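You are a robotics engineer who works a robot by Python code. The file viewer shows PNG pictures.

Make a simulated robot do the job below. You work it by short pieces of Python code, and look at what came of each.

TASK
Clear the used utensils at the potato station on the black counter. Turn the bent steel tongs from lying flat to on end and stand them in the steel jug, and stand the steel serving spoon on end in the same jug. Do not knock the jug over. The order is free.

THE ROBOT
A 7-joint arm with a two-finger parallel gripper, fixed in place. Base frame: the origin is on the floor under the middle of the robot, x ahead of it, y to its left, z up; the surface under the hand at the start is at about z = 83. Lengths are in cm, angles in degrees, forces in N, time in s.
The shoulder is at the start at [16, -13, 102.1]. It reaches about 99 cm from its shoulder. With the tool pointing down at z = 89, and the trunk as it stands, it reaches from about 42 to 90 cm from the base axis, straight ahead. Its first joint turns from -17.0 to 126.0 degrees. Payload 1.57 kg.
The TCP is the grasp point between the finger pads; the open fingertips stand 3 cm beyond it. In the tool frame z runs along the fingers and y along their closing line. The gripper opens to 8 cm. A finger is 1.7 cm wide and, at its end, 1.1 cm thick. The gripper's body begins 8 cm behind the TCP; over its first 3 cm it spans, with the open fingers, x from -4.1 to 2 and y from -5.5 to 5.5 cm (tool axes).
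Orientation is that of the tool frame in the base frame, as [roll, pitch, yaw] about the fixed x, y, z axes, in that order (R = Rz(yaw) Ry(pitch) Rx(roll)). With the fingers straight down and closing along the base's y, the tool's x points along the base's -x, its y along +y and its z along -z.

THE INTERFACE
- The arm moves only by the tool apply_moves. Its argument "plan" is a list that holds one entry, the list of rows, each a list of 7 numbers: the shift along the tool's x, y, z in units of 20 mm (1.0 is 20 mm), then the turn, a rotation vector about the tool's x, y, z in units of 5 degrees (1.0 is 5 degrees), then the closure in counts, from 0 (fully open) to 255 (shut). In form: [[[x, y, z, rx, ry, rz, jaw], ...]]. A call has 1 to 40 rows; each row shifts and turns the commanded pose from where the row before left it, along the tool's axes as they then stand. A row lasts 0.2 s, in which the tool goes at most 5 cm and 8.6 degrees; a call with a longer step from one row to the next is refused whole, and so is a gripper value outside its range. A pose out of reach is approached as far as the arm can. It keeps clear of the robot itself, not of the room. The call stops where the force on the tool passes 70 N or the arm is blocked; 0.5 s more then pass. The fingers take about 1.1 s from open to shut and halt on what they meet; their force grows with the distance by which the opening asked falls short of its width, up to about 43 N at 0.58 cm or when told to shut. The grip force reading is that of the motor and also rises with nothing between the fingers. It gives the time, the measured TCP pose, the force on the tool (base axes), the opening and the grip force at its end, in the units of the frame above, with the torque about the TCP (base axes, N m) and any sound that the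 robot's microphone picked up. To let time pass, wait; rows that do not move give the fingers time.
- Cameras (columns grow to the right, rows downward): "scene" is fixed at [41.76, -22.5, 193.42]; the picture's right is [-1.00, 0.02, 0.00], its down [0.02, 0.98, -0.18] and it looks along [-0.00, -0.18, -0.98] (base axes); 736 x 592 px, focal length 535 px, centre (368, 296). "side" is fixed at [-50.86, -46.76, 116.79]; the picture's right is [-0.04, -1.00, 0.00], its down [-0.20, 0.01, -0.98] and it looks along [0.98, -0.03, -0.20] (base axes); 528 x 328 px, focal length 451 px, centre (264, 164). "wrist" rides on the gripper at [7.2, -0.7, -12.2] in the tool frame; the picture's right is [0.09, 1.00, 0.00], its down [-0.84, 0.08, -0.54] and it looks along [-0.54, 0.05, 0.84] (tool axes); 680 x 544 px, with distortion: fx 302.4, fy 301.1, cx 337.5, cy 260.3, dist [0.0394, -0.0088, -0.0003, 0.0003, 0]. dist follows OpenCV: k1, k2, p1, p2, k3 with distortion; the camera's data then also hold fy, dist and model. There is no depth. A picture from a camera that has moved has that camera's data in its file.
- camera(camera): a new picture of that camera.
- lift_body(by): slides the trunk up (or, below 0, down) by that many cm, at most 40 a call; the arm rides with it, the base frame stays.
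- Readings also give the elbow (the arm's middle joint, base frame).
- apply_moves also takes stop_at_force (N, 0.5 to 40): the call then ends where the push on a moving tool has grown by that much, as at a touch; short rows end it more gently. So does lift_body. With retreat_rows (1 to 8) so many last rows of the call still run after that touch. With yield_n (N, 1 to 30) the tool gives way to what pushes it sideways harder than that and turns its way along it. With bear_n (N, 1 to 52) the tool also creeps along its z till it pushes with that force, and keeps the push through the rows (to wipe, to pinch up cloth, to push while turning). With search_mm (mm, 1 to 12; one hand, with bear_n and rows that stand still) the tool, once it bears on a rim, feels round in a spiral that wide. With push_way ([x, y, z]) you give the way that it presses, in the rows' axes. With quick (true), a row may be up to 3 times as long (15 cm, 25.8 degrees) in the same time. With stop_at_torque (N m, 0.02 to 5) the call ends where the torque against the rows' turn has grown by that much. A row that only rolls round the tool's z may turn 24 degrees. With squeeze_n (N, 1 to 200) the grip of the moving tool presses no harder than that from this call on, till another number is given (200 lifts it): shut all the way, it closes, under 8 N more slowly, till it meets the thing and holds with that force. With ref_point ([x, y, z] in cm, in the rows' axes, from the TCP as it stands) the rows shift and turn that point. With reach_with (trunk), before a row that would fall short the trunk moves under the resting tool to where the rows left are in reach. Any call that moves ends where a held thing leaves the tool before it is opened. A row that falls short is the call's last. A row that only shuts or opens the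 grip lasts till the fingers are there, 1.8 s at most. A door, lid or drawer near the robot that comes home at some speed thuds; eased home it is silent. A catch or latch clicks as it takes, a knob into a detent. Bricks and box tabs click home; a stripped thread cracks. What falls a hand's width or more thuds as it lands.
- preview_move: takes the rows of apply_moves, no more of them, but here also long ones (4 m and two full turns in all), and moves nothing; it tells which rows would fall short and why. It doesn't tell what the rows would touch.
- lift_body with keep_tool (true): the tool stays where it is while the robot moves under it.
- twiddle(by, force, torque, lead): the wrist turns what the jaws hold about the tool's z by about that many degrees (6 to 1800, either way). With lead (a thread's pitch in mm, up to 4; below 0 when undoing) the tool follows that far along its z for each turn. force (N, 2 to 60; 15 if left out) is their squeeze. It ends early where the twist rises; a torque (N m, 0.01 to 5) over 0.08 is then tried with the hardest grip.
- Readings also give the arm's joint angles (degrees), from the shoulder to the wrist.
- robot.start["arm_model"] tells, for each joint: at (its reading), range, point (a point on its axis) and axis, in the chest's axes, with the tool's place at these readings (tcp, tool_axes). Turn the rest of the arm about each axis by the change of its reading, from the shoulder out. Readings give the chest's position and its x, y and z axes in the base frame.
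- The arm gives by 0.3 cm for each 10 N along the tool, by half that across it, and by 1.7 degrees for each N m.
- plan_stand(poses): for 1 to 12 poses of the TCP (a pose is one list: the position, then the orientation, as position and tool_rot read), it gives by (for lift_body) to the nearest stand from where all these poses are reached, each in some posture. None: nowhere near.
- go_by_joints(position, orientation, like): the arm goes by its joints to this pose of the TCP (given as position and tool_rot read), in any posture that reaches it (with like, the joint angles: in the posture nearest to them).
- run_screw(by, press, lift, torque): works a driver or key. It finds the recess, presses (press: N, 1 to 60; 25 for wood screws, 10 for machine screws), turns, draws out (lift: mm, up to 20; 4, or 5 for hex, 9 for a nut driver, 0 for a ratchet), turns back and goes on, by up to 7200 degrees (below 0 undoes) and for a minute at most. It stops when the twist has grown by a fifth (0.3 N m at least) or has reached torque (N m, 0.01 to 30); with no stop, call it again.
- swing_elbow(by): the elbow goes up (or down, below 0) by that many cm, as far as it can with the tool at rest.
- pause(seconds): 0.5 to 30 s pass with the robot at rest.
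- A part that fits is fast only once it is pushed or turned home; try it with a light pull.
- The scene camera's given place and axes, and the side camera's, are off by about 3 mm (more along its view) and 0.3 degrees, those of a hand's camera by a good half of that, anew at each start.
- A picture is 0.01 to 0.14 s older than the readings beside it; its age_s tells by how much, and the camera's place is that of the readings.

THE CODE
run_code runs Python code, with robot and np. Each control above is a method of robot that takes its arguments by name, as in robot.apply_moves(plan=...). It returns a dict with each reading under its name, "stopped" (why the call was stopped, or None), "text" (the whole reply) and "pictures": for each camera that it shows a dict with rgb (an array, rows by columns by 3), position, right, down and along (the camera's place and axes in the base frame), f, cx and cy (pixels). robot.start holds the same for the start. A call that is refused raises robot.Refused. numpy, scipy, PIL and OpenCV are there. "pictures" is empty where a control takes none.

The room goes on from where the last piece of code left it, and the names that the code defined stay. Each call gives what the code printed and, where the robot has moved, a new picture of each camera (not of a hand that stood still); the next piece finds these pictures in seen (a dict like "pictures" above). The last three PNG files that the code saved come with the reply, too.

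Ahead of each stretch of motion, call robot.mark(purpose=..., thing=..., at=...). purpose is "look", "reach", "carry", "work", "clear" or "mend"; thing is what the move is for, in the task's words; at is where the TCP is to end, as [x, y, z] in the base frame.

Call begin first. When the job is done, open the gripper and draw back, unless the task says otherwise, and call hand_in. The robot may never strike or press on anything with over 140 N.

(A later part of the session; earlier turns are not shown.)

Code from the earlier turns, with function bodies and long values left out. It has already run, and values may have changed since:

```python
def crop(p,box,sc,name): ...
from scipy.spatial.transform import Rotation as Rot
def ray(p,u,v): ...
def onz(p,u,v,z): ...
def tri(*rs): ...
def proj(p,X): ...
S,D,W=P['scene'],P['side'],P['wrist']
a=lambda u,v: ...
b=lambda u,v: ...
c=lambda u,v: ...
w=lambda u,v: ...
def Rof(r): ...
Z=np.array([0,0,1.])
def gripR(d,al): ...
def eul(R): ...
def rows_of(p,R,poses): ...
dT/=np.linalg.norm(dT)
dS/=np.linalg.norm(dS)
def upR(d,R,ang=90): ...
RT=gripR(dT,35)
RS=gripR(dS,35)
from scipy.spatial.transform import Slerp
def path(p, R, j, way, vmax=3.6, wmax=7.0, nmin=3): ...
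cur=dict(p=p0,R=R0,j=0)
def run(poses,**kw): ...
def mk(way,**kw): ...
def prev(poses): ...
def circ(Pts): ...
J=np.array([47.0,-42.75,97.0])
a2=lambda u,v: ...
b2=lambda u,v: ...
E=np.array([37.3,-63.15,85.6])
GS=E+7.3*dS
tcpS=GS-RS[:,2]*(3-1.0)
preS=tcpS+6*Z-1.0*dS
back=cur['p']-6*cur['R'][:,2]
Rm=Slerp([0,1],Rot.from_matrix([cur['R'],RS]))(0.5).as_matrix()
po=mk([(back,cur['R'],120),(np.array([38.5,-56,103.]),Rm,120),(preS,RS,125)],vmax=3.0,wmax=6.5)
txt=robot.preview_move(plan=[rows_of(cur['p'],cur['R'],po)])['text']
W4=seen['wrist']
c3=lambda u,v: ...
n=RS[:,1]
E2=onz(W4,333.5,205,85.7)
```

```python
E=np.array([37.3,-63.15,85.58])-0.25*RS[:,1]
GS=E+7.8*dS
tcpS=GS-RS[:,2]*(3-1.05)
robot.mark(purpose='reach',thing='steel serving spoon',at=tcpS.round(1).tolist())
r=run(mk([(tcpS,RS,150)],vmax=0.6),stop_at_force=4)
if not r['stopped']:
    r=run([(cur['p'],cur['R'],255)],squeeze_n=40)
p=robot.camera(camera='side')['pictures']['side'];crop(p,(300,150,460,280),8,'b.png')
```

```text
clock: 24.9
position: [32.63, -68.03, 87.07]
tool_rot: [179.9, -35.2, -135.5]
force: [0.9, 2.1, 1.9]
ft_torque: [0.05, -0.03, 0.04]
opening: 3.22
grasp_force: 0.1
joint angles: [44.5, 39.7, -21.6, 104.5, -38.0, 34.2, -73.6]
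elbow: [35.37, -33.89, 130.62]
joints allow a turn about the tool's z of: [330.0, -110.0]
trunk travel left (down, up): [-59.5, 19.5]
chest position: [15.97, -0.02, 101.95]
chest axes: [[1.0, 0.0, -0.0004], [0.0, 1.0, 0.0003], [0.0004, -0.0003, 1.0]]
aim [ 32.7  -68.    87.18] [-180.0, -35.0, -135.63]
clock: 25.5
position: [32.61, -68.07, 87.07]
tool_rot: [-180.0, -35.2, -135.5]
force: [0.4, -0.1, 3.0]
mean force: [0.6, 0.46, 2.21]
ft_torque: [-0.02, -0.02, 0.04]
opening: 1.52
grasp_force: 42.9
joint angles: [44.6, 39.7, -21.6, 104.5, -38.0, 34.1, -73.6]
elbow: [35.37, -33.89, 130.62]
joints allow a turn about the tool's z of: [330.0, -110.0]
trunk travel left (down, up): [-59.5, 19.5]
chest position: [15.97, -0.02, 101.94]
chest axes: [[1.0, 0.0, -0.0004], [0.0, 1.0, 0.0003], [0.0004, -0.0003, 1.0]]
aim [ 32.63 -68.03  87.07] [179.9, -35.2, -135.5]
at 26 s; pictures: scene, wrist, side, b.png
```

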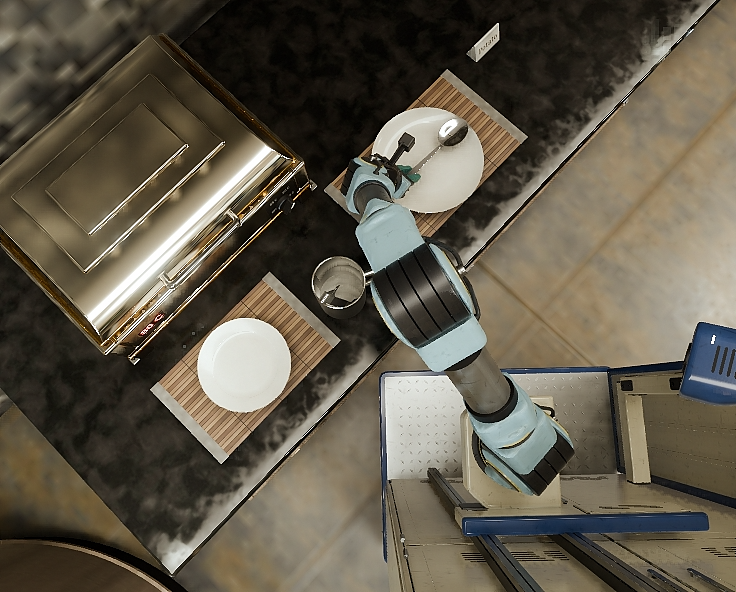

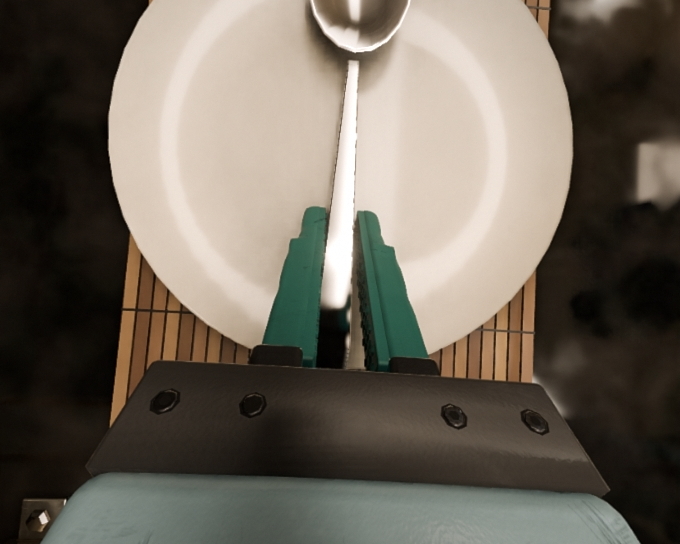

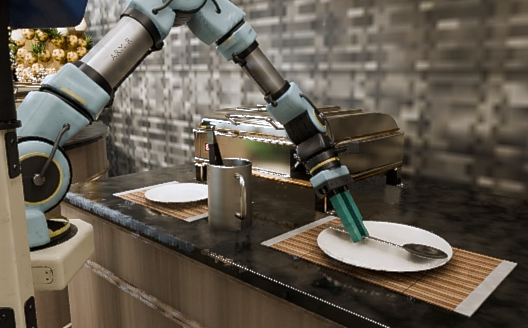

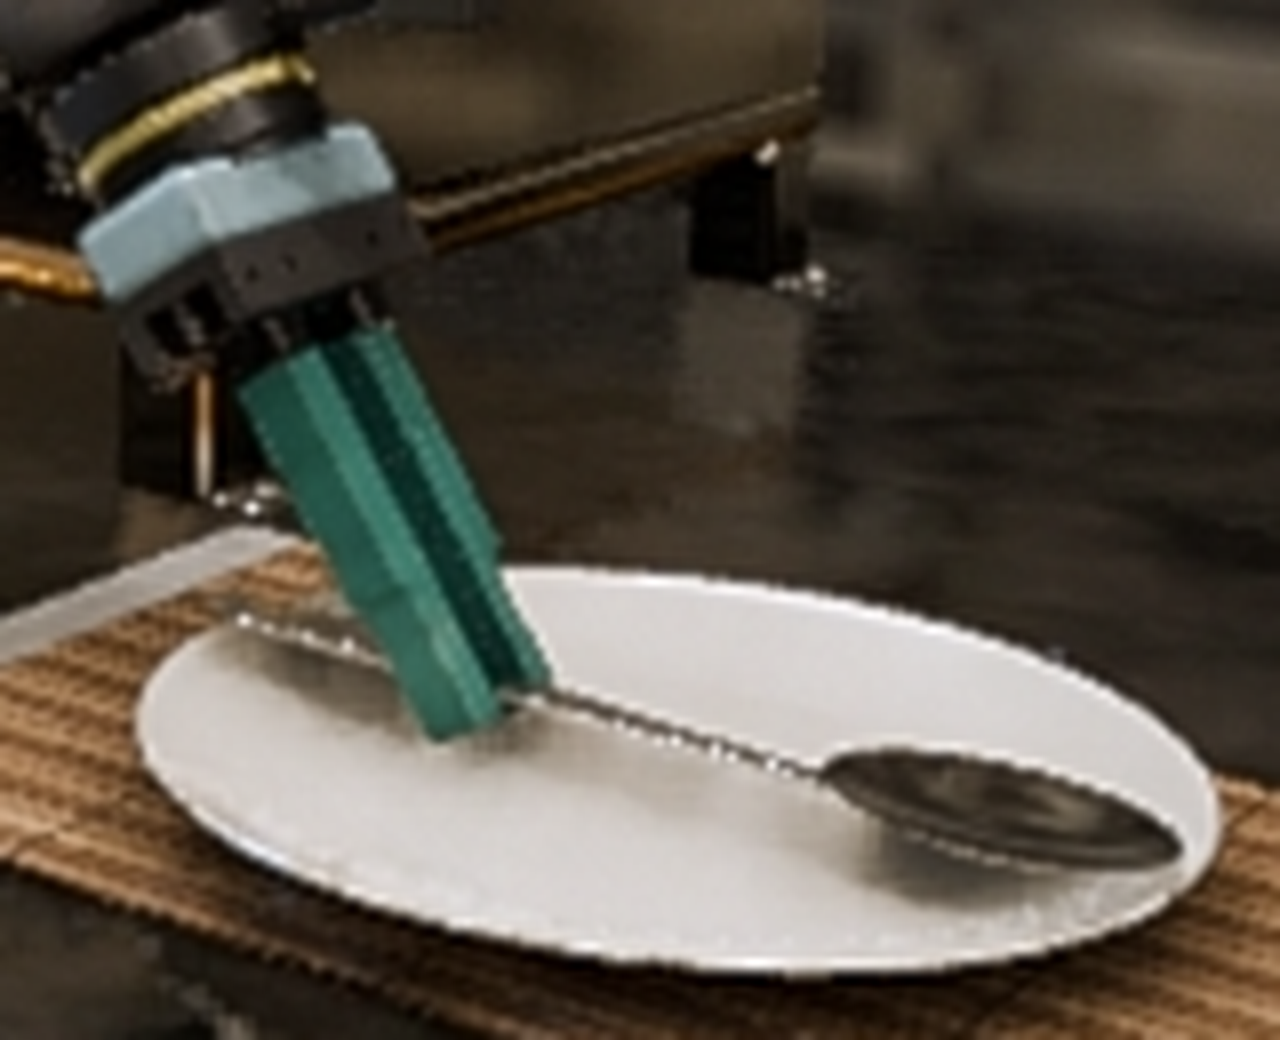

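```python
a3=lambda u,v:(300+u/10-.5,240+v/10-.5)
Jc=onz(S,*a3(386,424),97.27)
b1=onz(S,*a3(400,450),86.2)-Jc;b2_=onz(S,*a3(590,577),86.2)-Jc
print(Jc,b1,b2_,b1@dT,b2_@dT,b1@RT[:,1],b2_@RT[:,1])
Rg=cur['R'].copy();pg=cur['p'].copy()
tipS=Rg.T@(E+24.6*dS+[0,0,0.6]-pg);endS=Rg.T@(E-0.24*dS+[0,0,.2]-pg);neckS=Rg.T@(E+16.8*dS-pg)
J=np.array([47.05,-42.8,97.1])
RU=upR(dT,RT,101)
tip_pre=J+1.7*dT+0.2*RT[:,1]+3*Z
end=tip_pre-RU@tipS
print('handle end',(end+RU@endS-J)@dT,'neck',(end+RU@neckS-J)@dT)
sl=Slerp([0,1],Rot.from_matrix([Rg,RU]));f=lambda t:sl(t).as_matrix()
way=[(pg+[0,0,5],f(0.02),255),(pg+[1,2,17],f(0.28),255),(end+[-5,-9,-0.5],f(0.75),255),(end,RU,255)]
po=mk(way,vmax=3.0,wmax=6)
for q,Q,_ in po:
    t=q+Q@tipS;print(q.round(1),t.round(1),round(np.linalg.norm((t-J)[:2]),1),(q+Q@[0,0,-22.5]).round(1))
prev(po+[(end-[0,0,8],RU,255),(end-[0,0,17],RU,255),(end-[0,0,10]+8*dT,RU,0)])
```

```text
[ 46.81679169 -42.77888721  97.27      ] [  0.30224772  -1.78589215 -11.07      ] [ -3.53264295   0.93387217 -11.07      ] 1.2102459300700996 1.4664144436699904 -1.3476161321871065 3.34683613870879
handle end 6.1323875595852675 neck 2.6264511841437295
[ 32.6 -68.1  88.1] [ 19.9 -80.5  87.1] 46.5 [ 41.8 -59.1 106.6]
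[ 32.6 -68.1  90.3] [ 19.9 -80.5  89. ] 46.5 [ 41.6 -59.3 108.9]
[ 32.6 -68.1  93. ] [ 20.  -80.5  90.9] 46.4 [ 41.  -59.9 112.3]
[ 32.7 -67.8  95.8] [ 20.4 -80.1  92. ] 45.8 [ 39.7 -61.1 116.1]
[ 32.9 -67.4  98.6] [ 21.  -79.4  93. ] 44.9 [ 38.5 -62.2 119.8]
[ 33.2 -66.8 101.2] [ 21.7 -78.4  94. ] 43.7 [ 37.4 -63.2 123. ]
[ 33.5 -66.2 103.5] [ 22.6 -77.3  94.7] 42.2 [ 36.2 -64.2 125.7]
[ 33.8 -65.6 105.5] [ 23.6 -76.   95.2] 40.6 [ 35.  -65.2 128. ]
[ 34.2 -64.8 107.6] [ 24.8 -74.4  95.9] 38.7 [ 33.9 -66.  130. ]
[ 34.7 -63.8 109.6] [ 26.1 -72.6  96.6] 36.4 [ 32.9 -66.7 131.8]
[ 35.1 -62.7 111.5] [ 27.5 -70.5  97.4] 33.9 [ 31.9 -67.3 133.3]
[ 35.7 -61.5 113.2] [ 29.1 -68.3  98.1] 31.2 [ 31.1 -67.7 134.4]
[ 36.3 -60.2 114.7] [ 30.8 -65.9  98.8] 28.2 [ 30.3 -67.9 135. ]
[ 37.  -58.8 115.9] [ 32.5 -63.3  99.2] 25.1 [ 29.7 -68.  135.1]
[ 37.7 -57.4 116.7] [ 34.4 -60.6  99.4] 21.9 [ 29.2 -68.  134.6]
[ 38.4 -55.9 117. ] [ 36.3 -57.8  99.4] 18.5 [ 28.9 -67.8 133.5]
[ 39.4 -54.1 117.1] [ 38.4 -54.8  99.3] 14.8 [ 28.9 -67.2 132.1]
[ 40.5 -52.1 117.3] [ 40.7 -51.5  99.4] 10.7 [ 29.1 -66.3 130.5]
[ 41.7 -50.  117.4] [ 43.1 -48.   99.7] 6.5 [ 29.6 -65.1 128.7]
[ 42.7 -48.3 117.4] [ 44.9 -45.3  99.9] 3.3 [ 30.1 -64.1 127.3]
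[ 43.2 -47.4 117.4] [ 45.8 -44.  100.1] 1.7 [ 30.4 -63.5 126.5]
24 every row is in reach
at 26 s; pictures: scene, wrist, side
```

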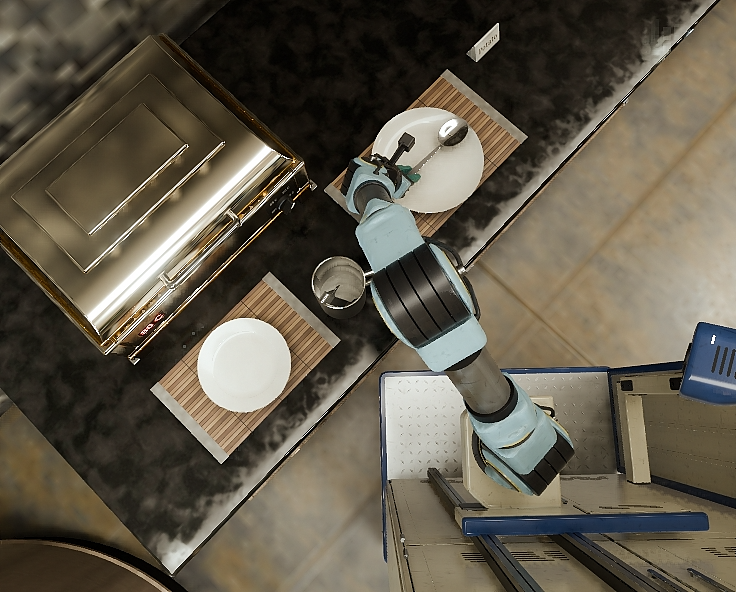

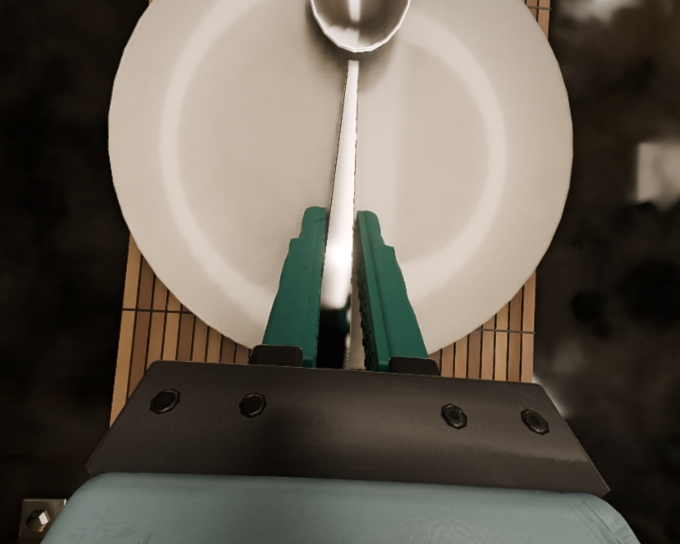

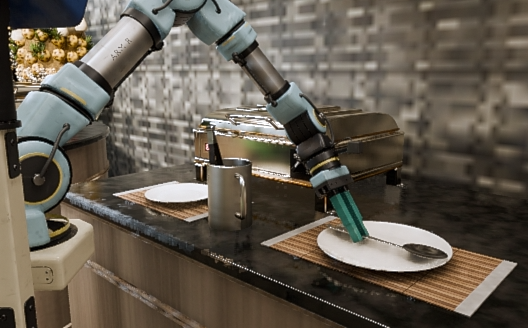

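```python
RU=upR(dT,RT,100)
tip_pre=J+2.2*dT+0.4*RT[:,1]+3*Z
end=tip_pre-RU@tipS
sl=Slerp([0,1],Rot.from_matrix([Rg,RU]));f=lambda t:sl(t).as_matrix()
way=[(pg+[0,0,5],f(0.02),255),(pg+[1,2,17],f(0.28),255),(end+[-5,-9,-0.3],f(0.75),255),(end,RU,255)]
po=mk(way,vmax=3.0,wmax=6)
robot.mark(purpose='carry',thing='steel serving spoon',at=(end-[0,0,16]).round(1).tolist())
r=run(po)
for cn,box,sc,nm in(('scene',(270,200,420,330),7,'a.png'),('side',(170,40,320,240),5,'b.png')):
    p=robot.camera(camera=cn)['pictures'][cn];crop(p,box,sc,nm)
    print(cn,(proj(p,[cur['p']+cur['R']@tipS,cur['p']+cur['R']@neckS,cur['p']+cur['R']@endS,J])+.5-box[:2])*sc)
```

```text
clock: 29.9
position: [43.09, -47.38, 117.59]
tool_rot: [179.7, 65.3, -129.2]
force: [0.2, 0.2, -0.4]
ft_torque: [-0.01, 0.05, 0.02]
opening: 1.51
grasp_force: 43.3
joint angles: [83.9, 21.5, 12.8, 93.3, 48.6, 104.8, -125.9]
elbow: [19.02, -31.13, 138.3]
joints allow a turn about the tool's z of: [300.0, -50.0]
trunk travel left (down, up): [-59.5, 19.5]
chest position: [15.96, -0.03, 101.94]
chest axes: [[1.0, -0.0001, -0.0003], [0.0001, 1.0, 0.0004], [0.0003, -0.0004, 1.0]]
aim [ 42.88 -47.44 117.47] [-180.0, 65.0, -128.47]
scene [[519.69755158 499.76416771]
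 [525.67110405 396.87474731]
 [591.3626769   43.07542734]
 [471.58871271 577.45696107]]
side [[333.21936723 552.43833966]
 [346.42542109 373.71688817]
 [406.02288635 -39.07041901]
 [304.69187377 617.2501118 ]]
at 30 s; pictures: scene, wrist, side, a.png, b.png
```

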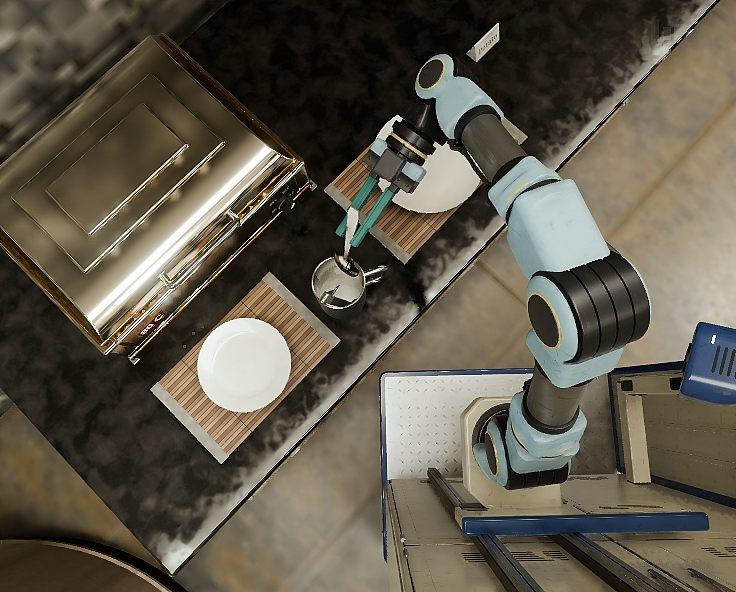

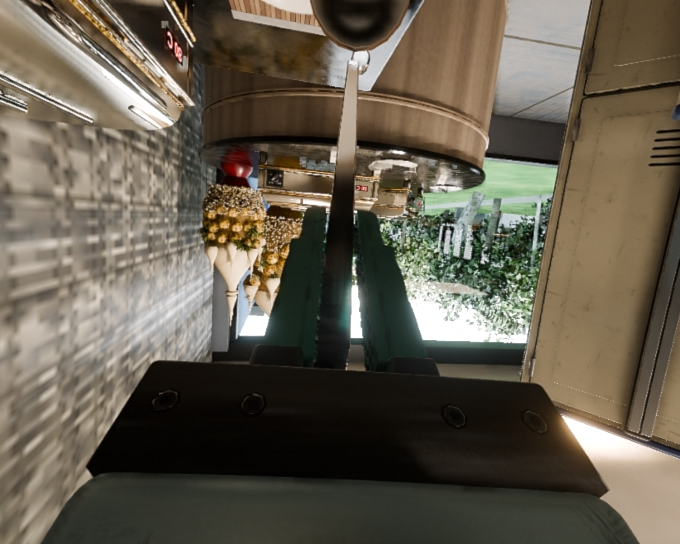

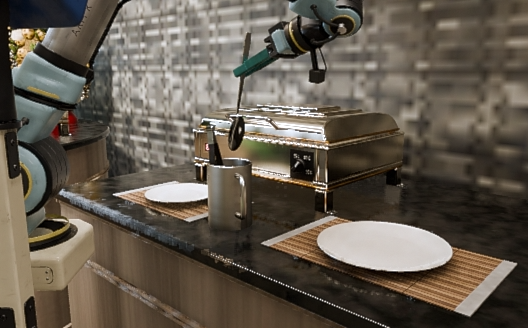

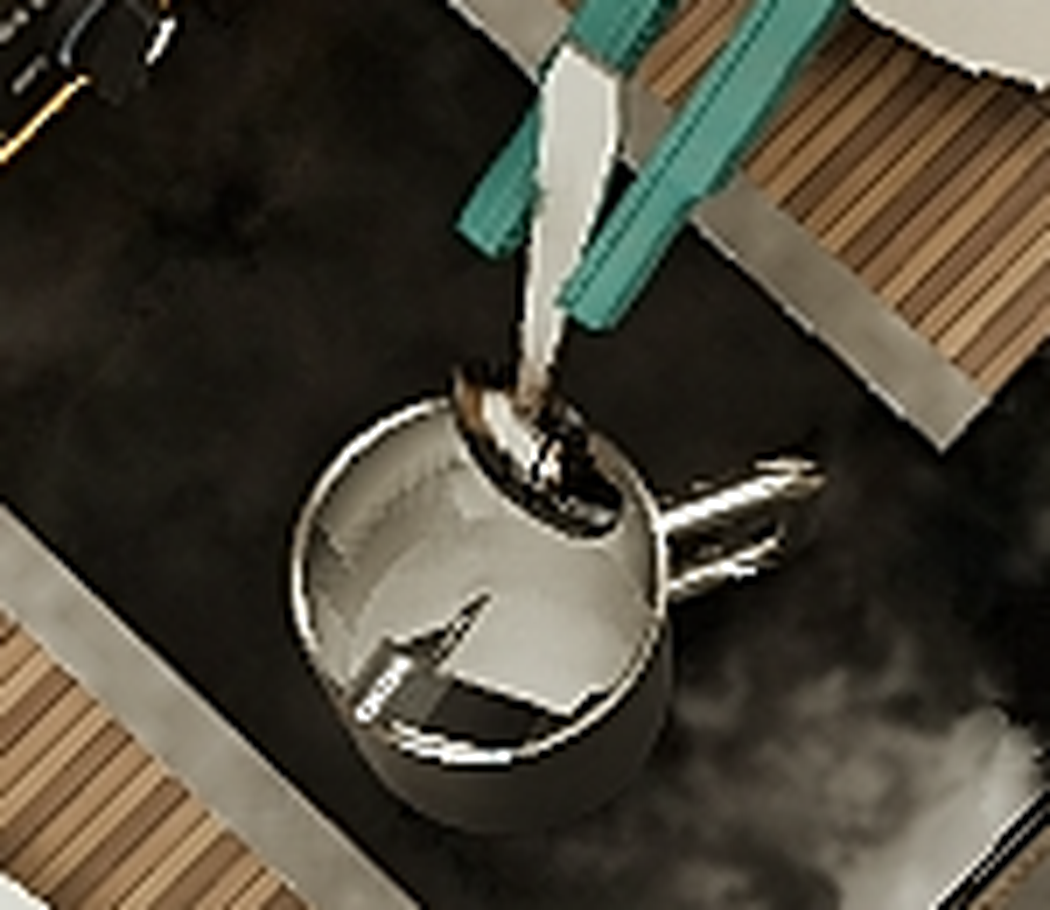

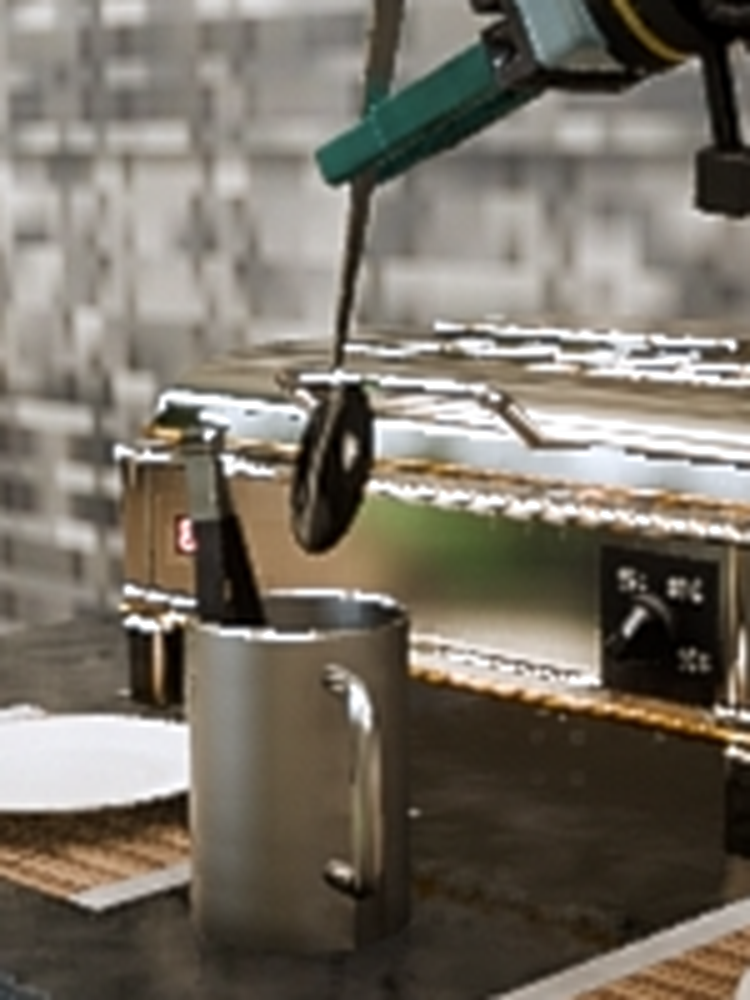

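```python
Jt=np.array([46.81,-42.7,97.27]);yT=RT[:,1]
def rel(X): X=np.array(X)-Jt;return round(X@dT,2),round(X@yT,2),round(X[2],2),'r',round(np.linalg.norm(X[:2]),2)
print('neck',rel(tri(ray(S,*a2(533,408)),ray(D,*b2(338,378)))[0]))
print('edge L',rel(tri(ray(S,*a2(457,378)),ray(D,*b2(372,455)))[0]),rel(onz(S,*a2(457,378),104)))
print('edge R',rel(tri(ray(S,*a2(622,508)),ray(D,*b2(298,480)))[0]),rel(onz(S,*a2(622,508),104)))
print('back',rel(onz(S,*a2(505,490),103.3)))
print('tip',rel(tri(ray(S,*a2(527,505)),ray(D,*b2(318,553)))[0]))
print('top',rel(tri(ray(S,*a2(593,60)),ray(D,248.5,32))[0]))
for nm,v in(('tip',tipS),('neck',neckS),('end',endS)): print(nm,rel(cur['p']+cur['R']@v-J+Jt),rel(end+RU@v-J+Jt))
```

```text
neck (np.float64(2.56), np.float64(0.31), np.float64(10.6), 'r', np.float64(2.58))
edge L (np.float64(2.54), np.float64(-2.19), np.float64(7.11), 'r', np.float64(3.35)) (np.float64(2.77), np.float64(-2.41), np.float64(6.73), 'r', np.float64(3.67))
edge R (np.float64(2.55), np.float64(2.88), np.float64(6.55), 'r', np.float64(3.85)) (np.float64(2.62), np.float64(2.81), np.float64(6.73), 'r', np.float64(3.85))
back (np.float64(1.36), np.float64(0.13), np.float64(6.03), 'r', np.float64(1.36))
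tip (np.float64(1.66), np.float64(0.45), np.float64(3.05), 'r', np.float64(1.72))
top (np.float64(5.7), np.float64(0.22), np.float64(27.43), 'r', np.float64(5.71))
tip (np.float64(1.93), np.float64(0.28), np.float64(3.14), 'r', np.float64(1.95)) (np.float64(2.2), np.float64(0.4), np.float64(3.0), 'r', np.float64(2.24))
neck (np.float64(2.76), np.float64(0.25), np.float64(10.92), 'r', np.float64(2.77)) (np.float64(2.99), np.float64(0.38), np.float64(10.78), 'r', np.float64(3.02))
end (np.float64(6.06), np.float64(0.21), np.float64(27.64), 'r', np.float64(6.07)) (np.float64(6.21), np.float64(0.35), np.float64(27.52), 'r', np.float64(6.21))
at 30 s; pictures: none, as the robot has not moved
```

```python
p1=end.copy()
robot.mark(purpose='carry',thing='steel serving spoon',at=(p1-[0,0,16.2]).round(1).tolist())
r=run(mk([(p1-[0,0,11.5],RU,255)],vmax=2.0))
if not r['stopped'] and np.linalg.norm(r['force'])<3:
    r=run(mk([(p1-[0,0,17.0],RU,255)],vmax=0.4),stop_at_force=2.5)
for cn,box,sc,nm in(('scene',(270,200,420,330),7,'a.png'),('side',(170,90,320,240),6,'b.png')):
    p=robot.camera(camera=cn)['pictures'][cn];crop(p,box,sc,nm)
print(cur['p']+cur['R']@tipS)
```

```text
clock: 31.9
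position: [42.83, -47.58, 105.8]
tool_rot: [-179.7, 65.1, -128.1]
force: [-0.6, -0.3, -0.7]
ft_torque: [0.03, 0.01, 0.02]
opening: 1.51
grasp_force: 43.2
joint angles: [82.3, 28.7, 10.4, 102.0, 45.1, 94.5, -138.8]
elbow: [19.58, -35.44, 135.55]
joints allow a turn about the tool's z of: [320.0, -40.0]
trunk travel left (down, up): [-59.5, 19.5]
chest position: [15.96, -0.03, 101.94]
chest axes: [[1.0, 0.0, -0.0003], [0.0, 1.0, 0.0004], [0.0003, -0.0004, 1.0]]
aim [ 42.88 -47.44 105.97] [180.0, 65.0, -128.47]
clock: 35.5
position: [42.91, -47.54, 101.11]
tool_rot: [-179.5, 64.9, -127.9]
force: [1.1, 0.1, -0.2]
ft_torque: [-0.05, -0.03, -0.01]
opening: 1.51
grasp_force: 43.0
joint angles: [82.1, 32.8, 10.5, 104.0, 44.3, 89.9, -142.8]
elbow: [19.97, -37.79, 133.86]
joints allow a turn about the tool's z of: [330.0, -120.0]
trunk travel left (down, up): [-59.5, 19.5]
chest position: [15.96, -0.04, 101.93]
chest axes: [[1.0, 0.0, -0.0003], [0.0, 1.0, 0.0004], [0.0003, -0.0004, 1.0]]
stopped in row 15: the force on the tool changed by as much as was asked; the commanded pose now lies on the row's line, as far along as the tool got
aim [ 42.88 -47.44 100.47] [180.0, 65.0, -128.47]
[ 45.42154314 -44.42757695  83.73523547]
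at 36 s; pictures: scene, wrist, side, a.png, b.png
```

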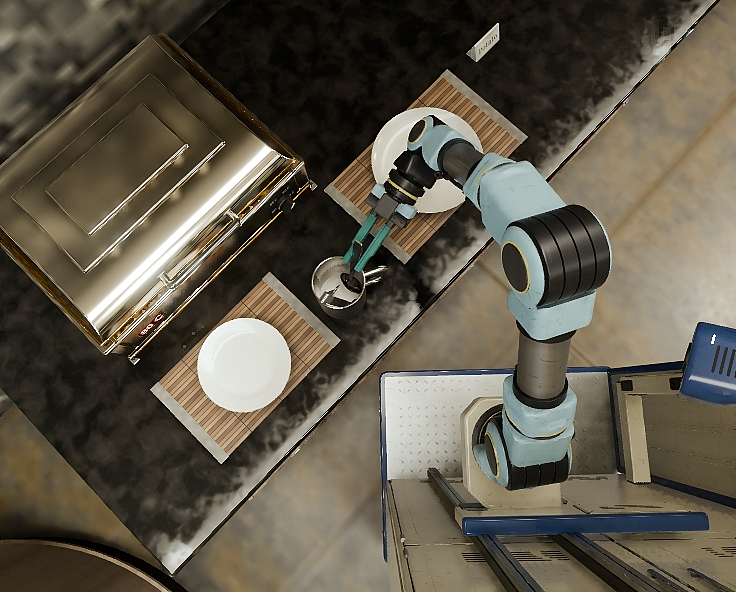

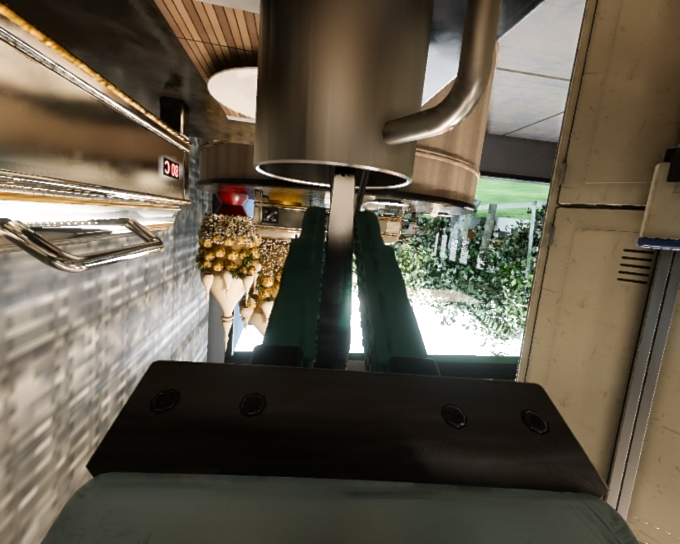

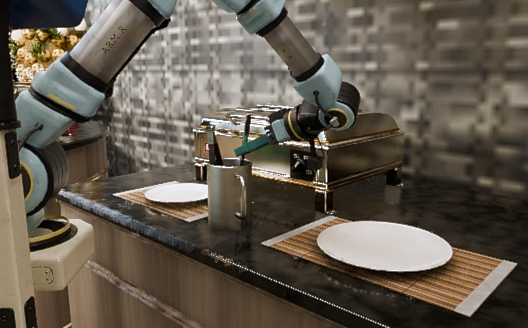

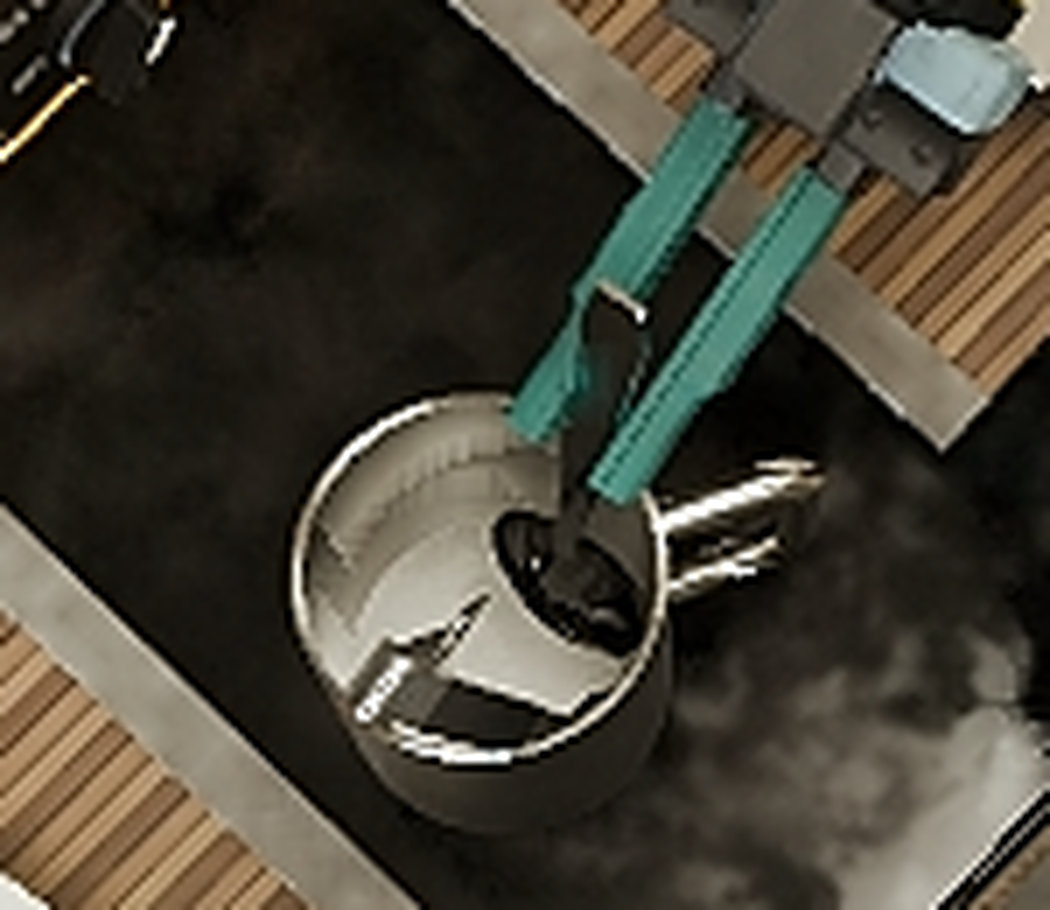

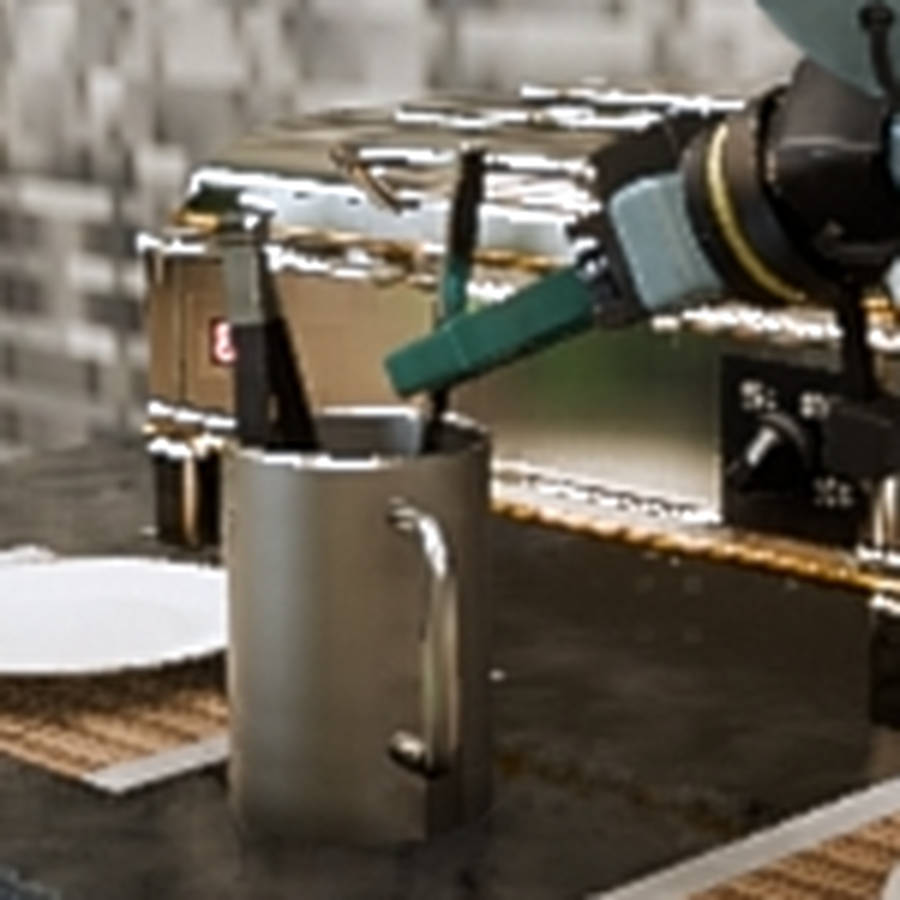

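```python
back=cur['p']-11*cur['R'][:,2]+3*Z
robot.mark(purpose='clear',thing='steel serving spoon',at=back.round(1).tolist())
r=run([(cur['p'],cur['R'],j) for j in(192,178,150,100)])
for cn,box,sc,nm in(('scene',(270,200,420,330),7,'a.png'),('side',(170,90,320,240),6,'b.png')):
    p=robot.camera(camera=cn)['pictures'][cn];crop(p,box,sc,nm)
```

```text
clock: 37.5
position: [42.95, -47.5, 101.12]
tool_rot: [-179.8, 64.9, -128.1]
force: [0.2, -0.2, -0.1]
mean force: [-0.1, 0.08, 0.09]
ft_torque: [-0.01, -0.04, 0.0]
opening: 4.91
grasp_force: 0.1
joint angles: [82.1, 32.8, 10.5, 104.0, 44.3, 89.9, -142.7]
elbow: [19.97, -37.79, 133.86]
joints allow a turn about the tool's z of: [330.0, -120.0]
trunk travel left (down, up): [-59.5, 19.5]
chest position: [15.96, -0.04, 101.94]
chest axes: [[1.0, 0.0, -0.0003], [0.0, 1.0, 0.0004], [0.0003, -0.0004, 1.0]]
aim [ 42.91 -47.54 101.11] [-179.5, 64.9, -127.9]
at 38 s; pictures: scene, wrist, side, a.png, b.png
```

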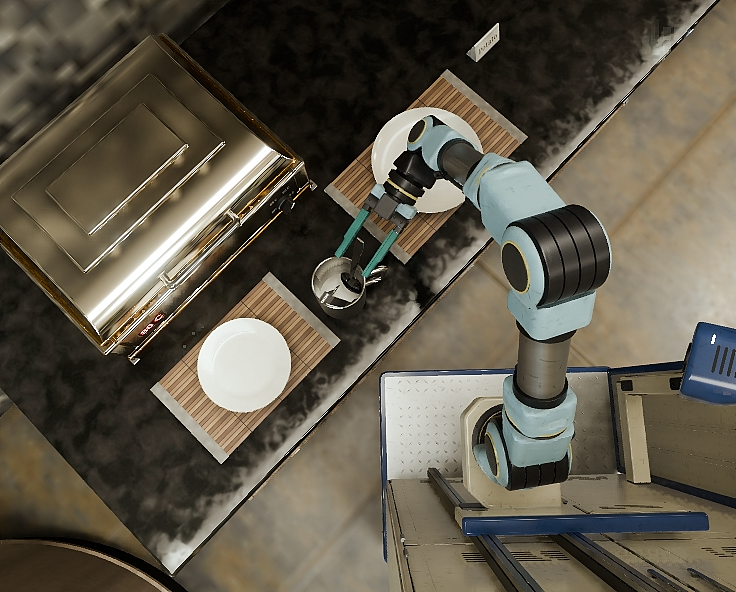

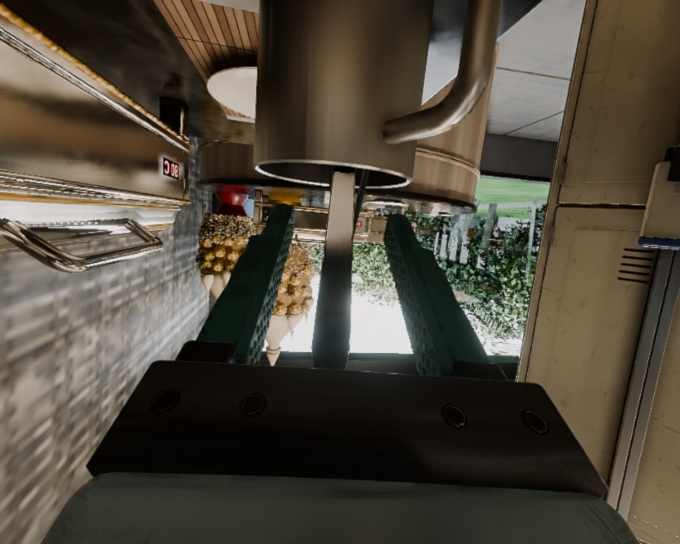

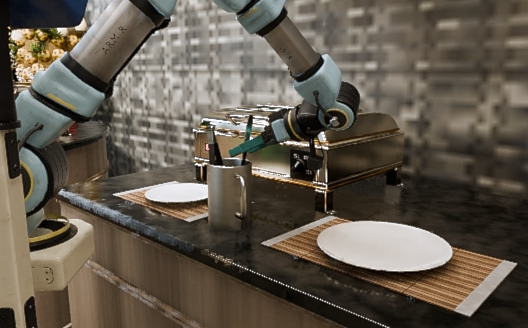

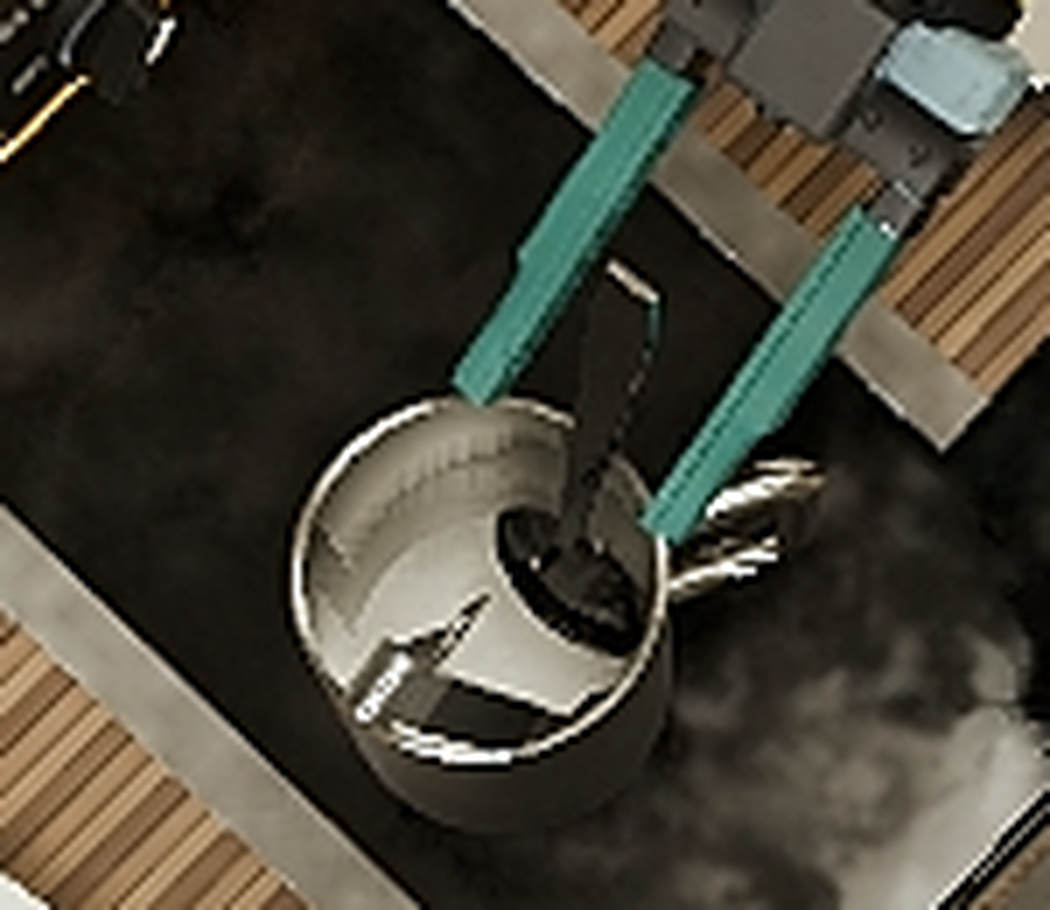

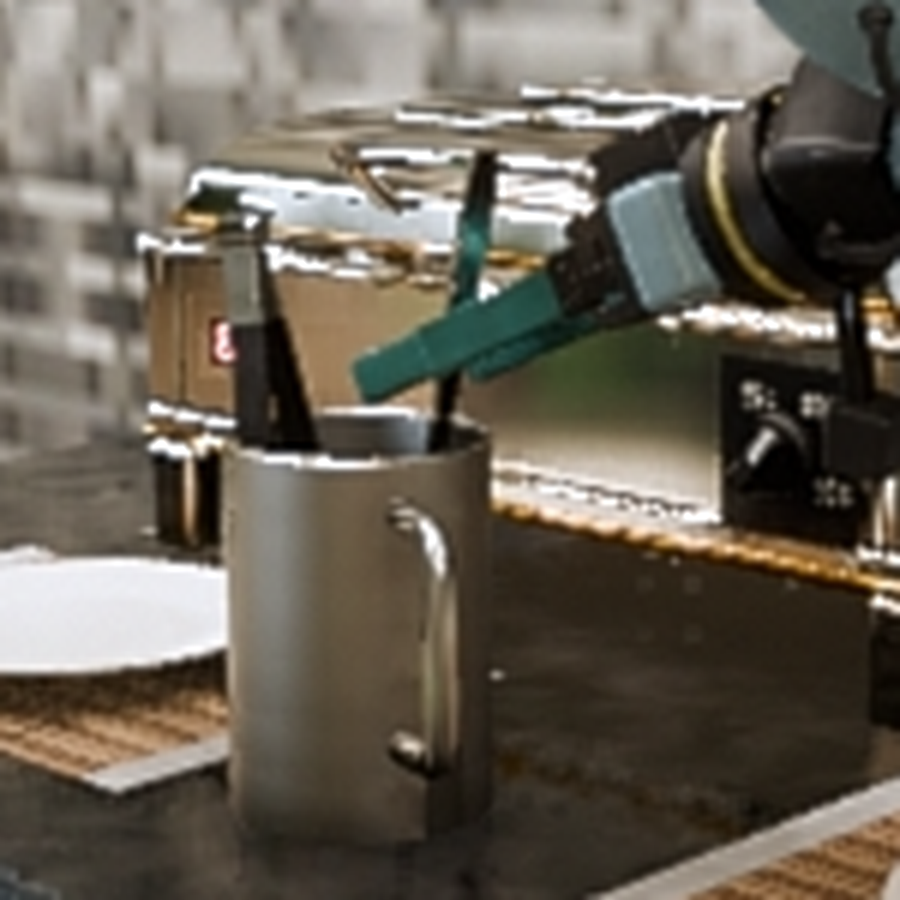

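```python
back=cur['p']-15*cur['R'][:,2]+2*Z
po=mk([(back,cur['R'],0)],vmax=2.8)
txt=robot.preview_move(plan=[rows_of(cur['p'],cur['R'],po)])['text'];print(txt)
if 'every row is in reach' in txt:
    robot.mark(purpose='clear',thing='steel serving spoon',at=back.round(1).tolist())
    r=run(po)
for cn,box,sc,nm in(('scene',(270,200,420,330),7,'a.png'),('side',(170,90,320,240),6,'b.png')):
    p=robot.camera(camera=cn)['pictures'][cn];crop(p,box,sc,nm)
```

```text
every row is in reach
clock: 39.5
position: [34.63, -58.2, 109.62]
tool_rot: [179.9, 64.5, -128.2]
force: [0.3, 0.1, 0.0]
ft_torque: [-0.01, 0.04, -0.01]
opening: 7.82
grasp_force: 0.0
joint angles: [89.6, 37.7, 8.5, 78.8, 39.9, 110.9, -134.6]
elbow: [16.6, -40.73, 131.58]
joints allow a turn about the tool's z of: [310.0, -40.0]
trunk travel left (down, up): [-59.5, 19.5]
chest position: [15.95, -0.05, 101.94]
chest axes: [[1.0, 0.0, -0.0002], [0.0, 1.0, 0.0006], [0.0002, -0.0006, 1.0]]
aim [ 34.53 -58.16 109.48] [-179.8, 64.9, -128.1]
at 40 s; pictures: scene, wrist, side, a.png, b.png
```

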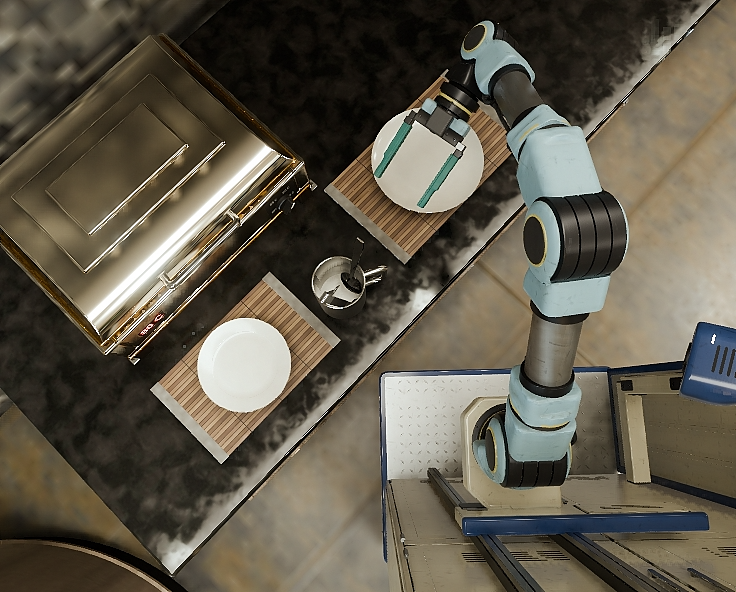

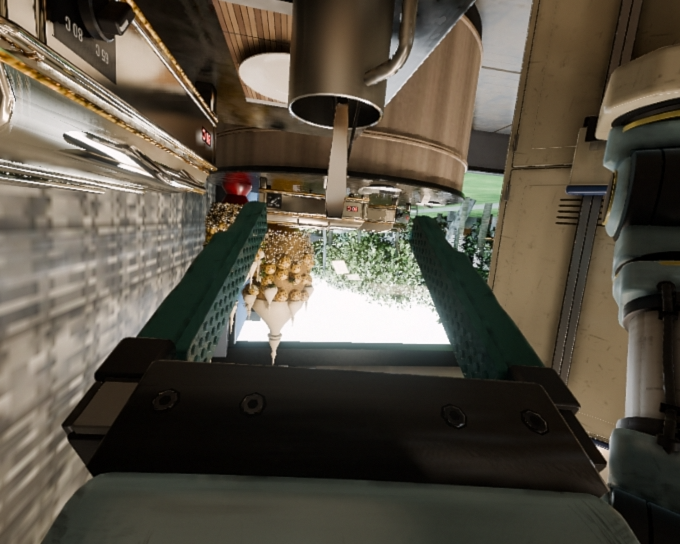

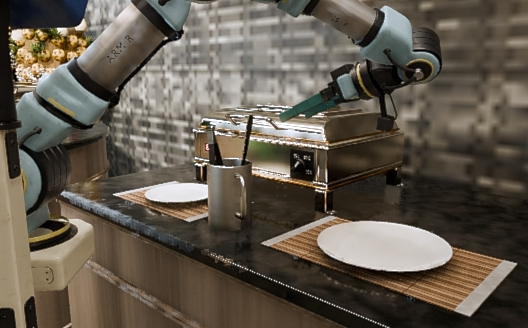

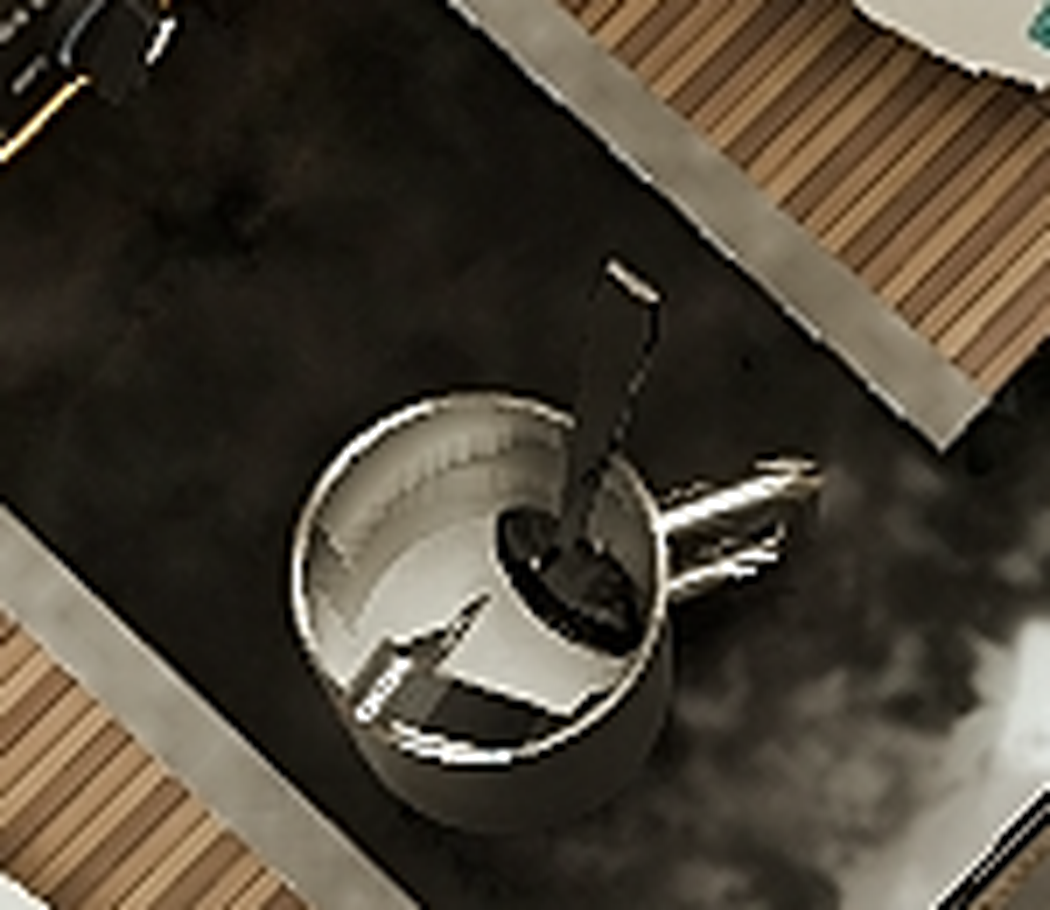

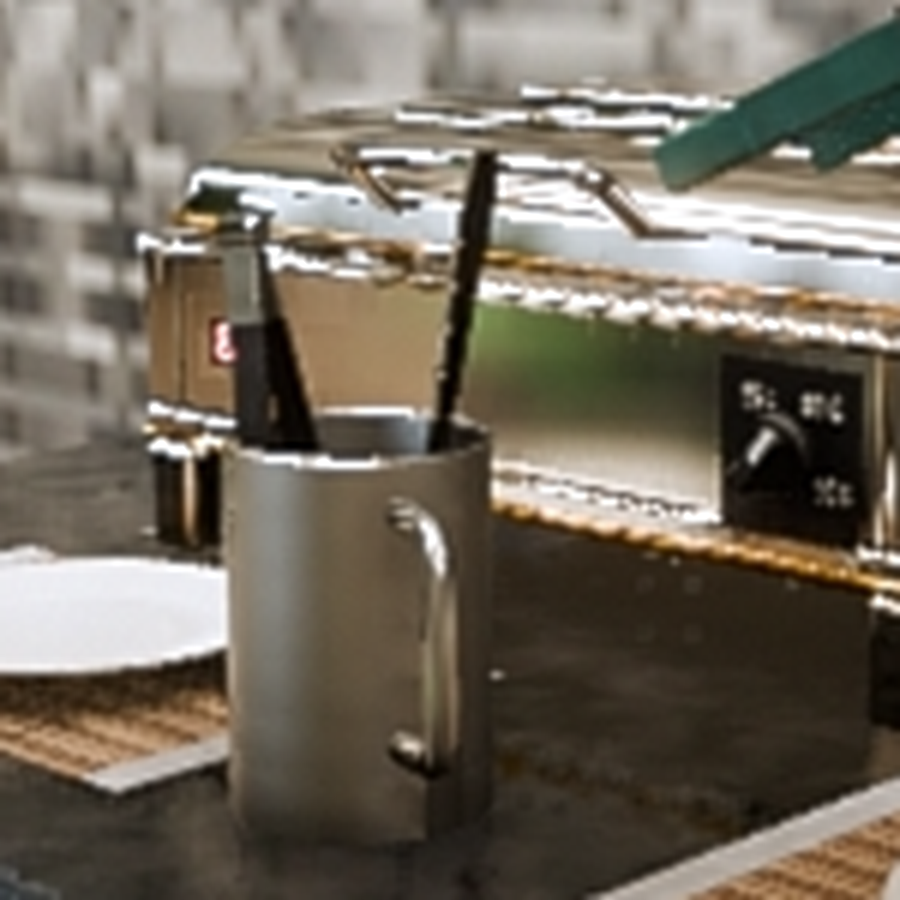

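Request:
hand_in()

```text
Handed in.
```

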